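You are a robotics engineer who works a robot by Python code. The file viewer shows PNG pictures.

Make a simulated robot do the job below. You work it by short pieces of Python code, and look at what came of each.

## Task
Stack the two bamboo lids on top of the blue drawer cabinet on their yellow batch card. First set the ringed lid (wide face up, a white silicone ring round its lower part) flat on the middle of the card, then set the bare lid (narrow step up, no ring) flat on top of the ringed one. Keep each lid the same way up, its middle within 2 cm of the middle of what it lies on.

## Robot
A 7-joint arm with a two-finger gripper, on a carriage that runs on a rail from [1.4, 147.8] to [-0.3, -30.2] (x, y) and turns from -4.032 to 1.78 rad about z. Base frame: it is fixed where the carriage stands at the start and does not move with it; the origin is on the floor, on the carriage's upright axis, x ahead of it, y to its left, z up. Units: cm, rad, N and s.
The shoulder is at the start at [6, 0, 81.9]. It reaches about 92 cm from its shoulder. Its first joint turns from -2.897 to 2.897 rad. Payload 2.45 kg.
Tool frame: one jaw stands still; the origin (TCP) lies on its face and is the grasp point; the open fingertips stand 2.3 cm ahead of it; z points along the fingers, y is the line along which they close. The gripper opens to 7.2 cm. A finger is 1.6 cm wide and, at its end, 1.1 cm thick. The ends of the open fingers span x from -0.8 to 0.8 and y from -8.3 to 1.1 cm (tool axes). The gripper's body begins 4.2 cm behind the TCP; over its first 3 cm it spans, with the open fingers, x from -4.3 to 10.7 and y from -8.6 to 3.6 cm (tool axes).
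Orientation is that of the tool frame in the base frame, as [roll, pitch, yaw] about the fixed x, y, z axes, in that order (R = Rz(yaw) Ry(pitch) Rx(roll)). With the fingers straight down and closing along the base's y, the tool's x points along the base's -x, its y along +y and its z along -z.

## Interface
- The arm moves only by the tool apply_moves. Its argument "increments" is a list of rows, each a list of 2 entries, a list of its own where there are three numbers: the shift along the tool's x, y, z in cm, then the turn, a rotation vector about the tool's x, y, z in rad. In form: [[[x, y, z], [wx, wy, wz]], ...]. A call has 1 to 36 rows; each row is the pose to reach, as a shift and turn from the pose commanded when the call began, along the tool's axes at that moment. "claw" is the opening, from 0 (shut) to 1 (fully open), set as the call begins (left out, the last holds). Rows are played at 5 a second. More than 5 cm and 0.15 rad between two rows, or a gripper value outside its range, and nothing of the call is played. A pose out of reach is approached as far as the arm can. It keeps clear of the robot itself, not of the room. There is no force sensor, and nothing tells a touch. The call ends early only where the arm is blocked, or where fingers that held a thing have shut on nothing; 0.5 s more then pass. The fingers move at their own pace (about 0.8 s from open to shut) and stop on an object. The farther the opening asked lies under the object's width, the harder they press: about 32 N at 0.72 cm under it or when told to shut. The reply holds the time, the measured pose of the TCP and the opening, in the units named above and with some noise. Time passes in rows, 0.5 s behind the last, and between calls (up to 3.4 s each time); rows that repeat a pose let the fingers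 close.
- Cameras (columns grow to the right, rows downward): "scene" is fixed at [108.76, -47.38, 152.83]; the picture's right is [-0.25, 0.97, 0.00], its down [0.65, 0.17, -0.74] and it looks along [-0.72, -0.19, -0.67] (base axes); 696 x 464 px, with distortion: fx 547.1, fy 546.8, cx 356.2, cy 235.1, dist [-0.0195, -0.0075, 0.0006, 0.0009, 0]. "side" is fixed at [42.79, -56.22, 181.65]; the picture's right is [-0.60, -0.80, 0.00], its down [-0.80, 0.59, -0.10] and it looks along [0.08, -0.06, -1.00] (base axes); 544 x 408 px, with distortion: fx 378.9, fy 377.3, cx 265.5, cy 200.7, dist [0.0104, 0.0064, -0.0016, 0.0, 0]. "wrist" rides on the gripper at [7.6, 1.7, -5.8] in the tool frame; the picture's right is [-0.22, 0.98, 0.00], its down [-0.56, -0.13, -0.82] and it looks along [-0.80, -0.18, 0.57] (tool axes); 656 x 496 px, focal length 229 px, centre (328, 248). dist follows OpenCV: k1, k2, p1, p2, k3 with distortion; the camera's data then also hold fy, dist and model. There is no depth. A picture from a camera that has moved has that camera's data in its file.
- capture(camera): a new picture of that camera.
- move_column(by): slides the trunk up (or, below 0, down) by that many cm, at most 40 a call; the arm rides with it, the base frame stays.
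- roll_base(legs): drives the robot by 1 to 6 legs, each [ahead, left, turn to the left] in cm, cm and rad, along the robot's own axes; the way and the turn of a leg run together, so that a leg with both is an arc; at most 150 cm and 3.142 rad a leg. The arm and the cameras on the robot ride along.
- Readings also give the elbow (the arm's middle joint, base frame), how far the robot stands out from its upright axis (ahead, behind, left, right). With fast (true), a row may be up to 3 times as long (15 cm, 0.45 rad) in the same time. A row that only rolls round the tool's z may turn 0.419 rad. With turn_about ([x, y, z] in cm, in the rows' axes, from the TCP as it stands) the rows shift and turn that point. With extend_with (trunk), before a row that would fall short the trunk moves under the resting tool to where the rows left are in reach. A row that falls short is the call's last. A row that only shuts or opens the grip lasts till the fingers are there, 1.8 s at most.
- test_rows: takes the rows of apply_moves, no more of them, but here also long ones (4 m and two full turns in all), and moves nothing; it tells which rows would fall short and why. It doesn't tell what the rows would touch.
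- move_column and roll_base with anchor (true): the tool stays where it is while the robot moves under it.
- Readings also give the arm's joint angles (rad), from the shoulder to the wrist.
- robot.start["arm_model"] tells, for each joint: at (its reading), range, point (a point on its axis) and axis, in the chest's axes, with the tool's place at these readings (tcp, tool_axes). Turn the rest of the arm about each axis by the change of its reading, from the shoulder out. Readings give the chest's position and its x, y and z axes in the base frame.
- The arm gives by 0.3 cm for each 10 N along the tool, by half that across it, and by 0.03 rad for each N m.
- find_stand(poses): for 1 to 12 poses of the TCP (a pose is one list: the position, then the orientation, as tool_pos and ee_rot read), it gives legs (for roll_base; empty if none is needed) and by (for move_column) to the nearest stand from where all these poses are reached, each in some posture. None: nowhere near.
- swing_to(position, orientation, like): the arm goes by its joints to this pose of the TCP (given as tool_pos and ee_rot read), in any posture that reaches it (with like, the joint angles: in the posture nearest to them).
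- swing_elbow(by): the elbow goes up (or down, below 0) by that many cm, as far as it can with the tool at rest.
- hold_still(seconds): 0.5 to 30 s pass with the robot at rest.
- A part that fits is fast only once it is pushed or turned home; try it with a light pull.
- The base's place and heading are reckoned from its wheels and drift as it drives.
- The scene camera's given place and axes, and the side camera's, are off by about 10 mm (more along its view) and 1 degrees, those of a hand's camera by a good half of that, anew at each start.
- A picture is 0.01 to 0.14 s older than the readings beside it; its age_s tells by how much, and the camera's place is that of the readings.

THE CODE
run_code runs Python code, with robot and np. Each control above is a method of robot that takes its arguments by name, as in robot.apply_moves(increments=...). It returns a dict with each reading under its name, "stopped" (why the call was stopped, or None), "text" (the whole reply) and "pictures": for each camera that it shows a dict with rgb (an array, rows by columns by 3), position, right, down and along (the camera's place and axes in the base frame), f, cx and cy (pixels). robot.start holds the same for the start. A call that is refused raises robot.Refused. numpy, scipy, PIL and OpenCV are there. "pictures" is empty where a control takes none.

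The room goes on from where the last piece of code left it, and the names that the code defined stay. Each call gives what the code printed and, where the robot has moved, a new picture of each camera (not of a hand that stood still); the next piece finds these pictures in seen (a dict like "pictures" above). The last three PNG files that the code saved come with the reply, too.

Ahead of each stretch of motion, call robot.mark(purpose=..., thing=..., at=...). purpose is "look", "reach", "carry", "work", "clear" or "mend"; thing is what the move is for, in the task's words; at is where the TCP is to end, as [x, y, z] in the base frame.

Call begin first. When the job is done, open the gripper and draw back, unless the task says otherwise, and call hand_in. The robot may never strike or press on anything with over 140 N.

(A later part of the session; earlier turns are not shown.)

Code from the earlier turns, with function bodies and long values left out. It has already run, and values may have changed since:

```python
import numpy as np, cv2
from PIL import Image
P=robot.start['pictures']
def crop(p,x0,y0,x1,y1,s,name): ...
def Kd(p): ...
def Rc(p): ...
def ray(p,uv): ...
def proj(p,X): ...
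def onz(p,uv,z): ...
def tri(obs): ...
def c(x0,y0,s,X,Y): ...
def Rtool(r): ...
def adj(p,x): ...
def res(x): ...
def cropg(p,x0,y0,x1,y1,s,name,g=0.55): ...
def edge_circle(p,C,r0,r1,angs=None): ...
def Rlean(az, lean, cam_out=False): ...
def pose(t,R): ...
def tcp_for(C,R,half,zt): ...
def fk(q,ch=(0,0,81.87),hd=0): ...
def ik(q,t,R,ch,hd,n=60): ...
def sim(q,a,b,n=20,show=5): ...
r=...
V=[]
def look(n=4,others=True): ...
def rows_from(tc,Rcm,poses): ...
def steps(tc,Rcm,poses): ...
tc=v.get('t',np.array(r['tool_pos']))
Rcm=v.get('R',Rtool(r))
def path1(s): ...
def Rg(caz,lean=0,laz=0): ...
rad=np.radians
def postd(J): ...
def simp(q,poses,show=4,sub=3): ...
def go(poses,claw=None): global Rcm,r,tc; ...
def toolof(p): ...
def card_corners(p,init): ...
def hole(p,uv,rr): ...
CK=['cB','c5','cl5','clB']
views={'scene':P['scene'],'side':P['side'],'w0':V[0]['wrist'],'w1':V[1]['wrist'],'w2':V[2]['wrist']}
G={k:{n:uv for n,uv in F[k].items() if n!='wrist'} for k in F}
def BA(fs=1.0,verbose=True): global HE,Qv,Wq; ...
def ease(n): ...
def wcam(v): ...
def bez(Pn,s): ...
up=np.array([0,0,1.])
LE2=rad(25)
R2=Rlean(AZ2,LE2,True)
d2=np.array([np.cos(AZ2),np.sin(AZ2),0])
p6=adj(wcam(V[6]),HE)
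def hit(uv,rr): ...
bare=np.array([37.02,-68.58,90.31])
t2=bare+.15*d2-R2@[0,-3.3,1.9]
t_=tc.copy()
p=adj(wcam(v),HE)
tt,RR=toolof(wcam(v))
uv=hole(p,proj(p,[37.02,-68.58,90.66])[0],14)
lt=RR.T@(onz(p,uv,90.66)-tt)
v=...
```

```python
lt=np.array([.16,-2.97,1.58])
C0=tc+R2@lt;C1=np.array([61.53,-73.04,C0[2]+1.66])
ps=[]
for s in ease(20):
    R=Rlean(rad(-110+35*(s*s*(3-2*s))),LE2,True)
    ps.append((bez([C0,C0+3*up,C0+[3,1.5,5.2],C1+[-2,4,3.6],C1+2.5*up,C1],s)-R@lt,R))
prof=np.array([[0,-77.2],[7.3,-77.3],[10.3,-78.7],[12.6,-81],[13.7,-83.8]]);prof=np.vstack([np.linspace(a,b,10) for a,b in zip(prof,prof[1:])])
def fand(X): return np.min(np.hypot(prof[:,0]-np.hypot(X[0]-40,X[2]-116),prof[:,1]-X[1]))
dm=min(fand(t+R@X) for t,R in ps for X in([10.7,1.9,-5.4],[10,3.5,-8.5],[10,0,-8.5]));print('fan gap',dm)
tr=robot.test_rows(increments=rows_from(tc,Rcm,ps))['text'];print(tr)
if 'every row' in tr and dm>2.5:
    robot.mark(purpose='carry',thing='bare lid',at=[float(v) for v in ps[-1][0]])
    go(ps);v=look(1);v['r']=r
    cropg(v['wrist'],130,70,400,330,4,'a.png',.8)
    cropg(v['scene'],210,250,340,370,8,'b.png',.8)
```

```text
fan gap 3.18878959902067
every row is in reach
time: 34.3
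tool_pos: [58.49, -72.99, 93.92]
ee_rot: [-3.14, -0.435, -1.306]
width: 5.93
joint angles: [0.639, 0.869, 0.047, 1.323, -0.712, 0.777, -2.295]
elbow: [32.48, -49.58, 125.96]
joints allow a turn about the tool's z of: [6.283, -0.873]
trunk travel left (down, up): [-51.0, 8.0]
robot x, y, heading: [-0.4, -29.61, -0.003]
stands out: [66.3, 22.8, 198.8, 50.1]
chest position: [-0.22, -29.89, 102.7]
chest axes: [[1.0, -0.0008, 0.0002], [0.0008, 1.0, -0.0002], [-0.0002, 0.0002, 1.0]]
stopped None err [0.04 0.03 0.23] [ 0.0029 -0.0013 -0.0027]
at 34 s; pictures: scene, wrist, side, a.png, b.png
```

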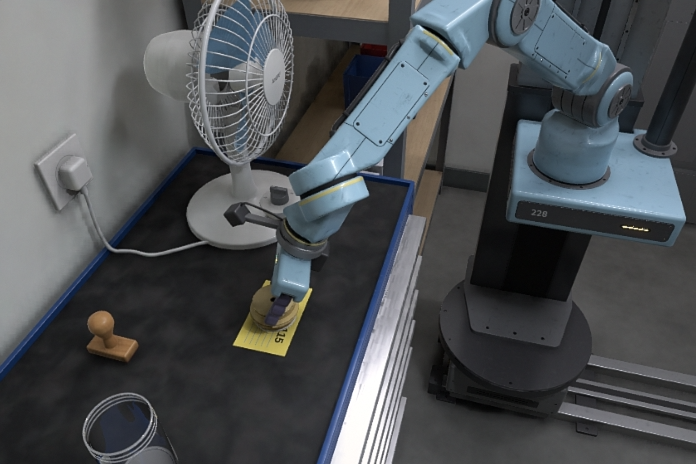

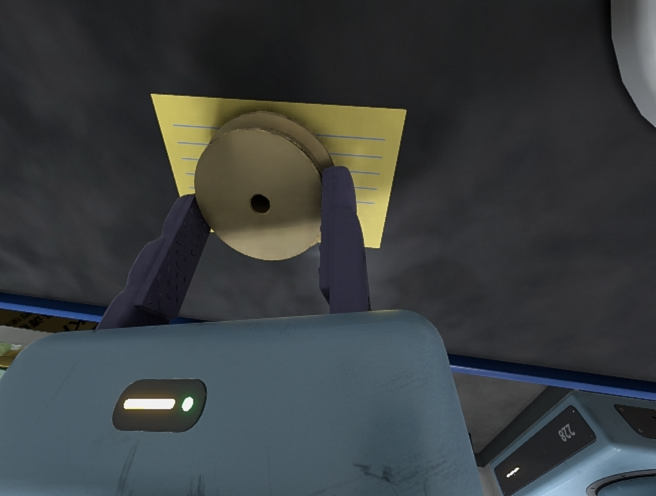

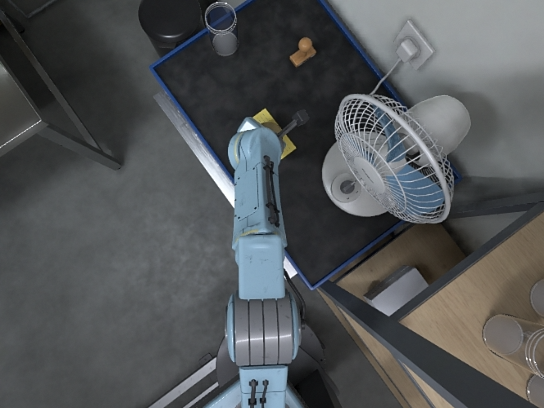

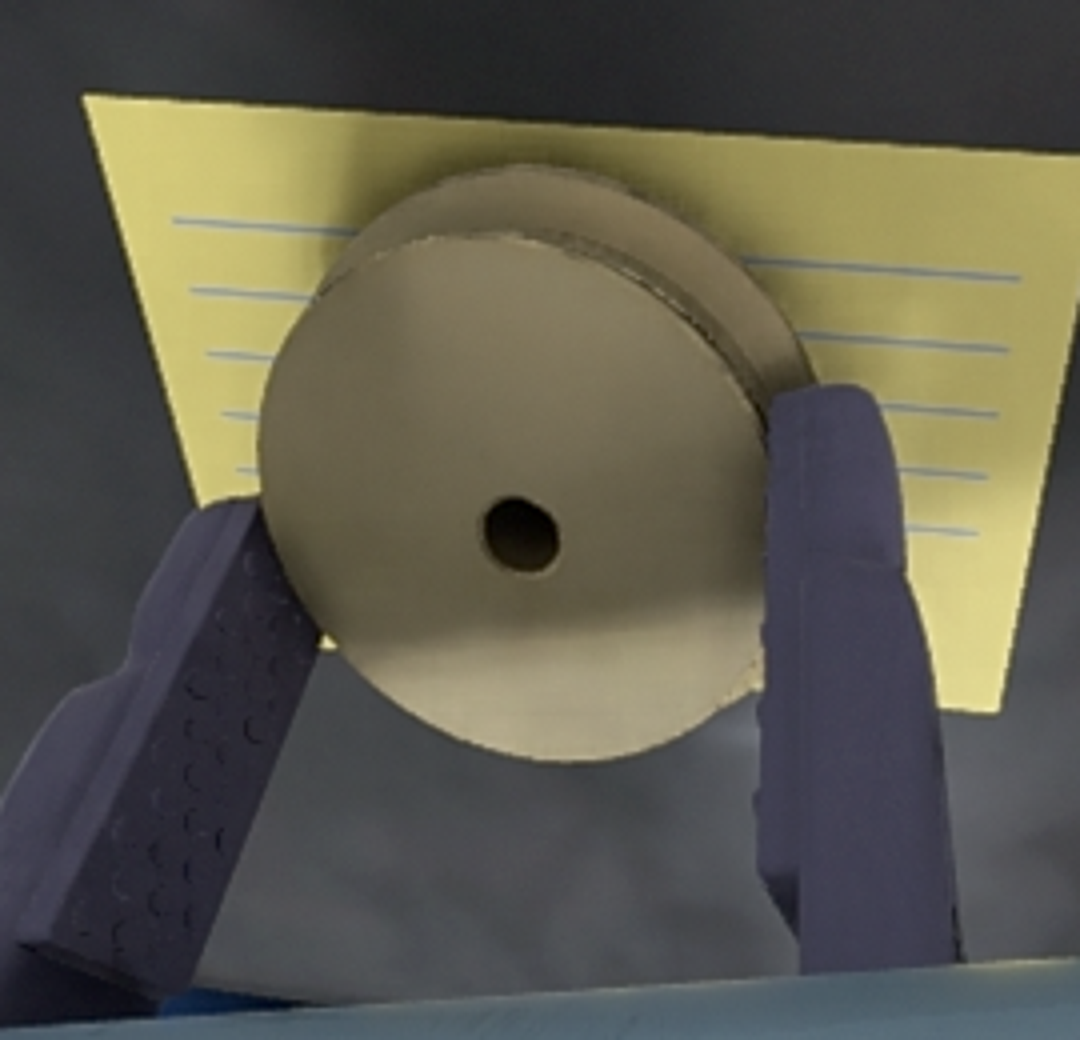

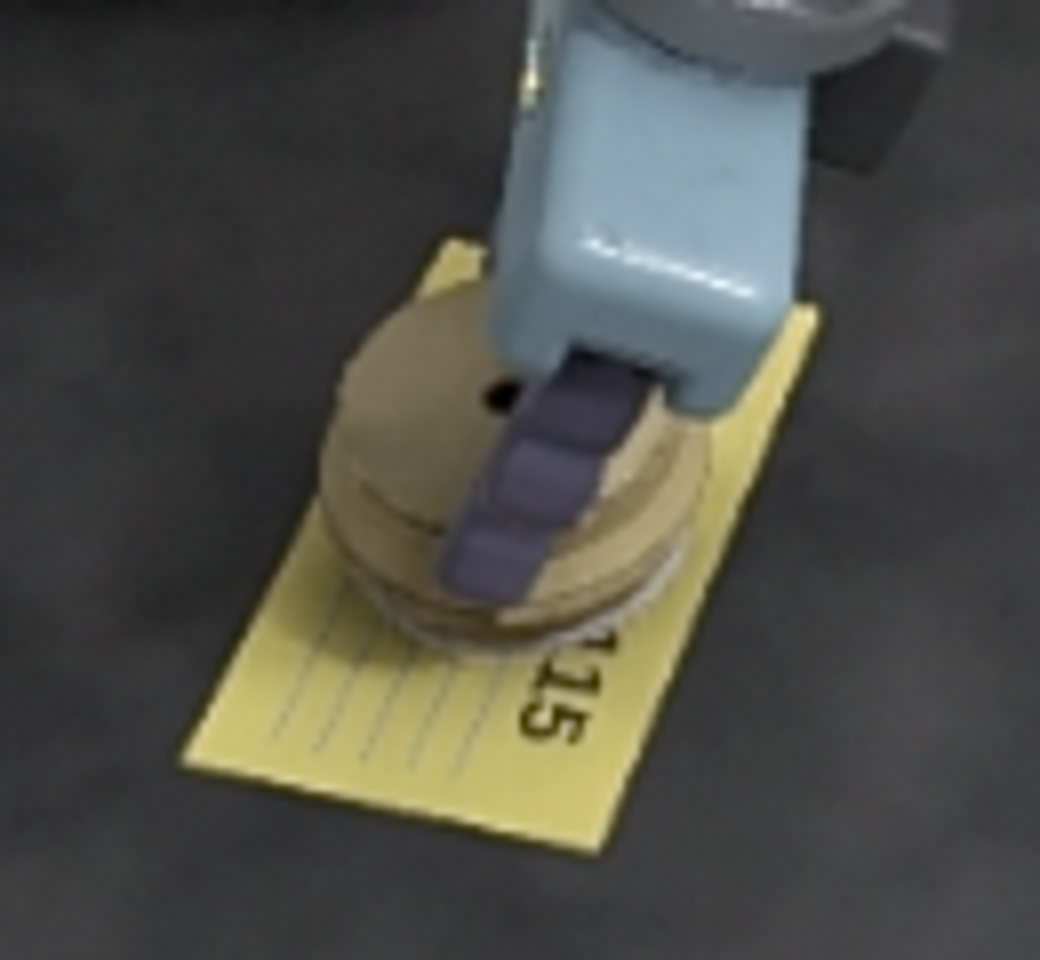

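```python
R3=Rcm.copy();d3=np.array([np.cos(rad(-75)),np.sin(rad(-75)),0])
ta=tc+.18*up;tb=ta+R3@[0,.45,0]+.15*up
te=tb-8*d3+11*up
pc=[(ta,R3),(ta,R3),(ta,R3),(tb,R3)]+[(bez([tb,tb-2.5*d3+5*up,te],s),R3) for s in ease(9)]
print(robot.test_rows(increments=rows_from(tc,Rcm,pc))['text'])
robot.mark(purpose='clear',thing='bare lid',at=[float(v) for v in te])
go(pc,claw=1.0);v=look(2);v['r']=r
cropg(v['scene'],210,250,340,370,8,'a.png',.8)
cropg(v['side'],220,90,320,180,9,'b.png',.8)
d=np.hstack([P['scene']['rgb'][:,:430],v['scene']['rgb'][:,:430]]);Image.fromarray(d).resize((1290,696)).save('c.png')
```

```text
every row is in reach
time: 37.3
tool_pos: [56.01, -65.43, 105.01]
ee_rot: [-3.14, -0.438, -1.306]
width: 7.18
joint angles: [0.565, 0.592, 0.059, 1.501, -0.724, 0.918, -2.304]
elbow: [27.61, -43.57, 134.02]
joints allow a turn about the tool's z of: [6.283, -0.873]
trunk travel left (down, up): [-51.0, 8.0]
robot x, y, heading: [-0.4, -29.61, -0.003]
stands out: [64.7, 22.8, 198.8, 42.5]
chest position: [-0.21, -29.9, 102.69]
chest axes: [[1.0, -0.0008, 0.0001], [0.0008, 1.0, 0.0], [-0.0001, 0.0, 1.0]]
stopped None err [ 0.06 -0.02 -0.01] [ 0.0029  0.0017 -0.0027]
at 37 s; pictures: scene, wrist, side, a.png, b.png, c.png
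```

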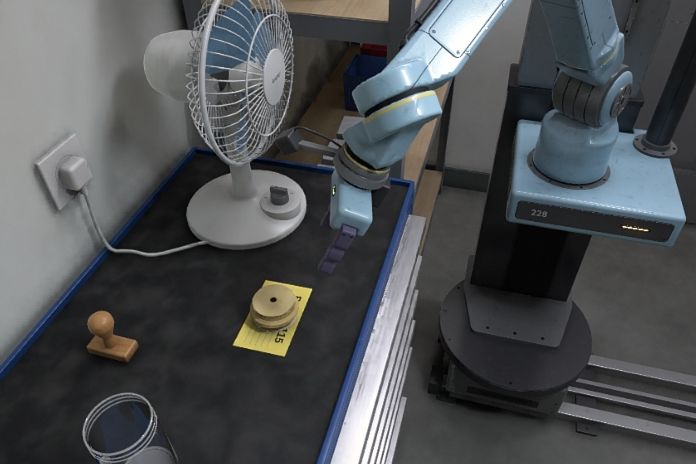

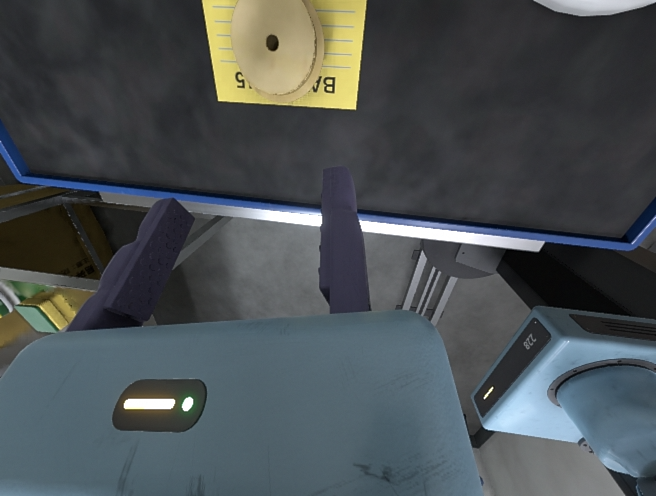

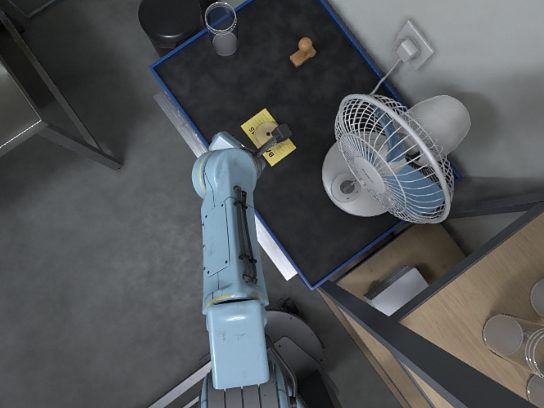

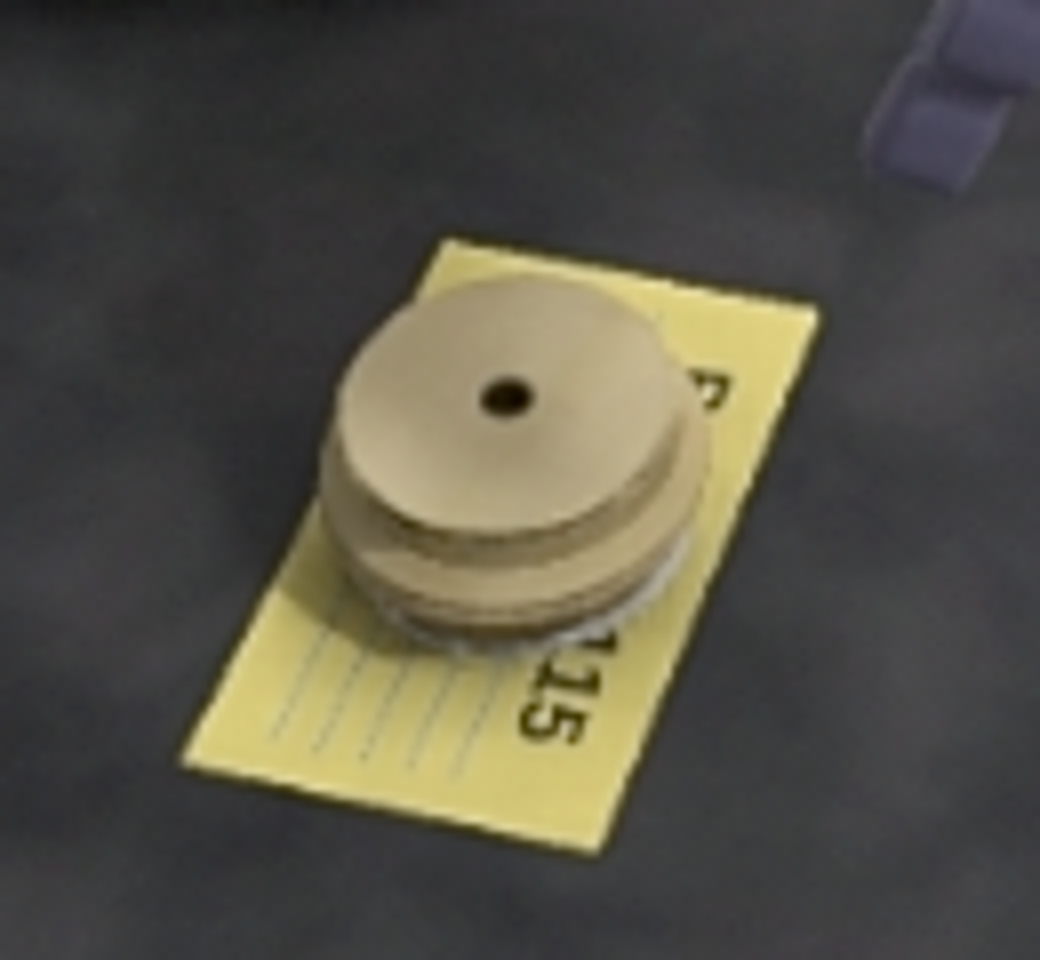

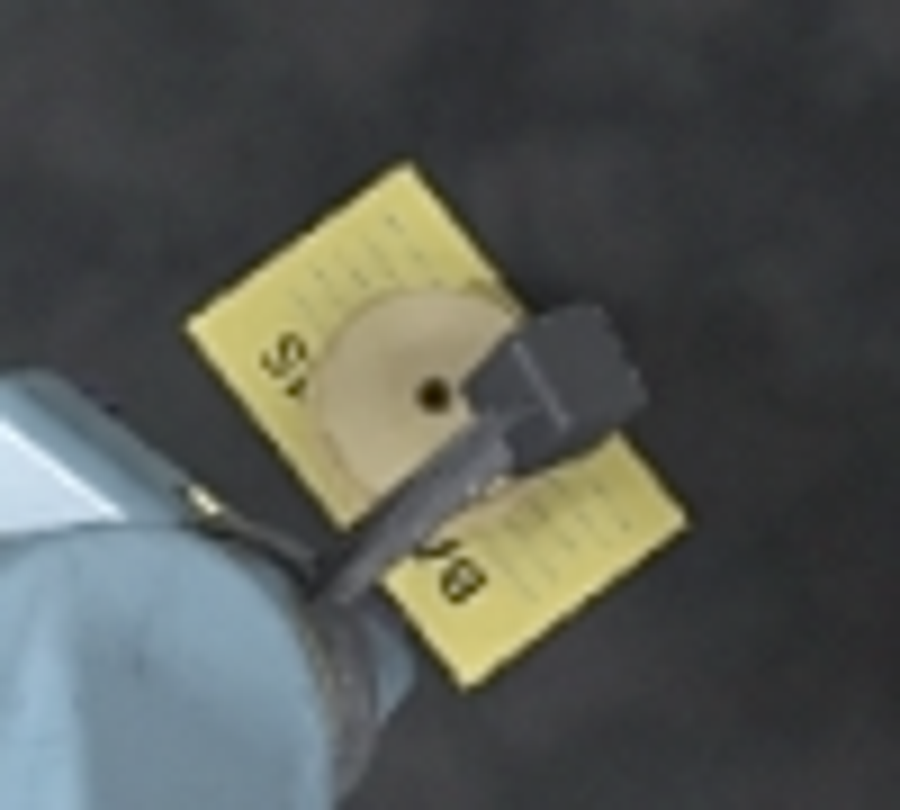

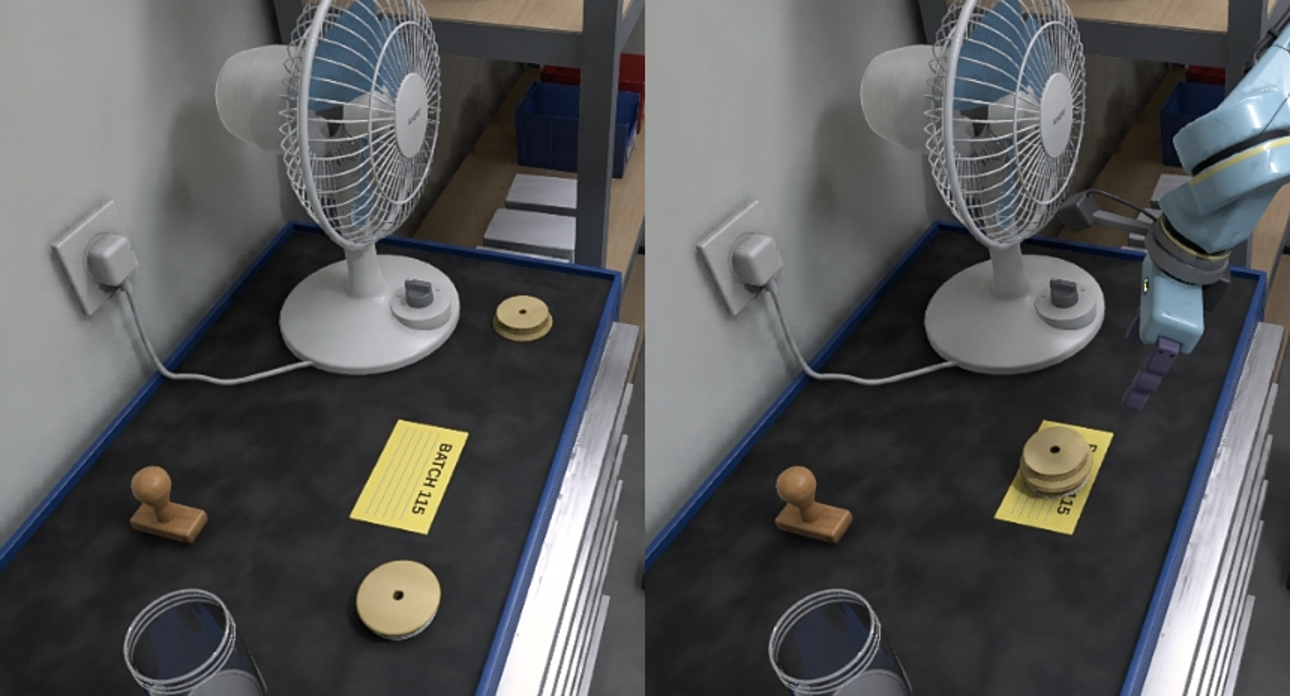

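```python
p=adj(wcam(v),HE)
X,e=tri([(Qv['scene'],c(210,250,8,507,396)),(Qv['side'],c(220,90,9,434,396)),(p,hole(p,np.array([272.5,43]),11))])
cm=np.mean([Wq[k] for k in CK],0)
print(X,e,'bare-ringed',np.linalg.norm((X-Wq['ring2'])[:2]),'ringed-card',np.linalg.norm((cm-Wq['ring2'])[:2]))
```

```text
[ 61.54714159 -72.89912743  92.49166512] [array([0.2, 0. ]), array([-0.2, -0.2]), array([ 0.7, -0.7])] bare-ringed 0.12596431806576322 ringed-card 0.11561682129599082
at 37 s; pictures: none, as the robot has not moved
```

Request:
hand_in()

```text
Handed in.
```

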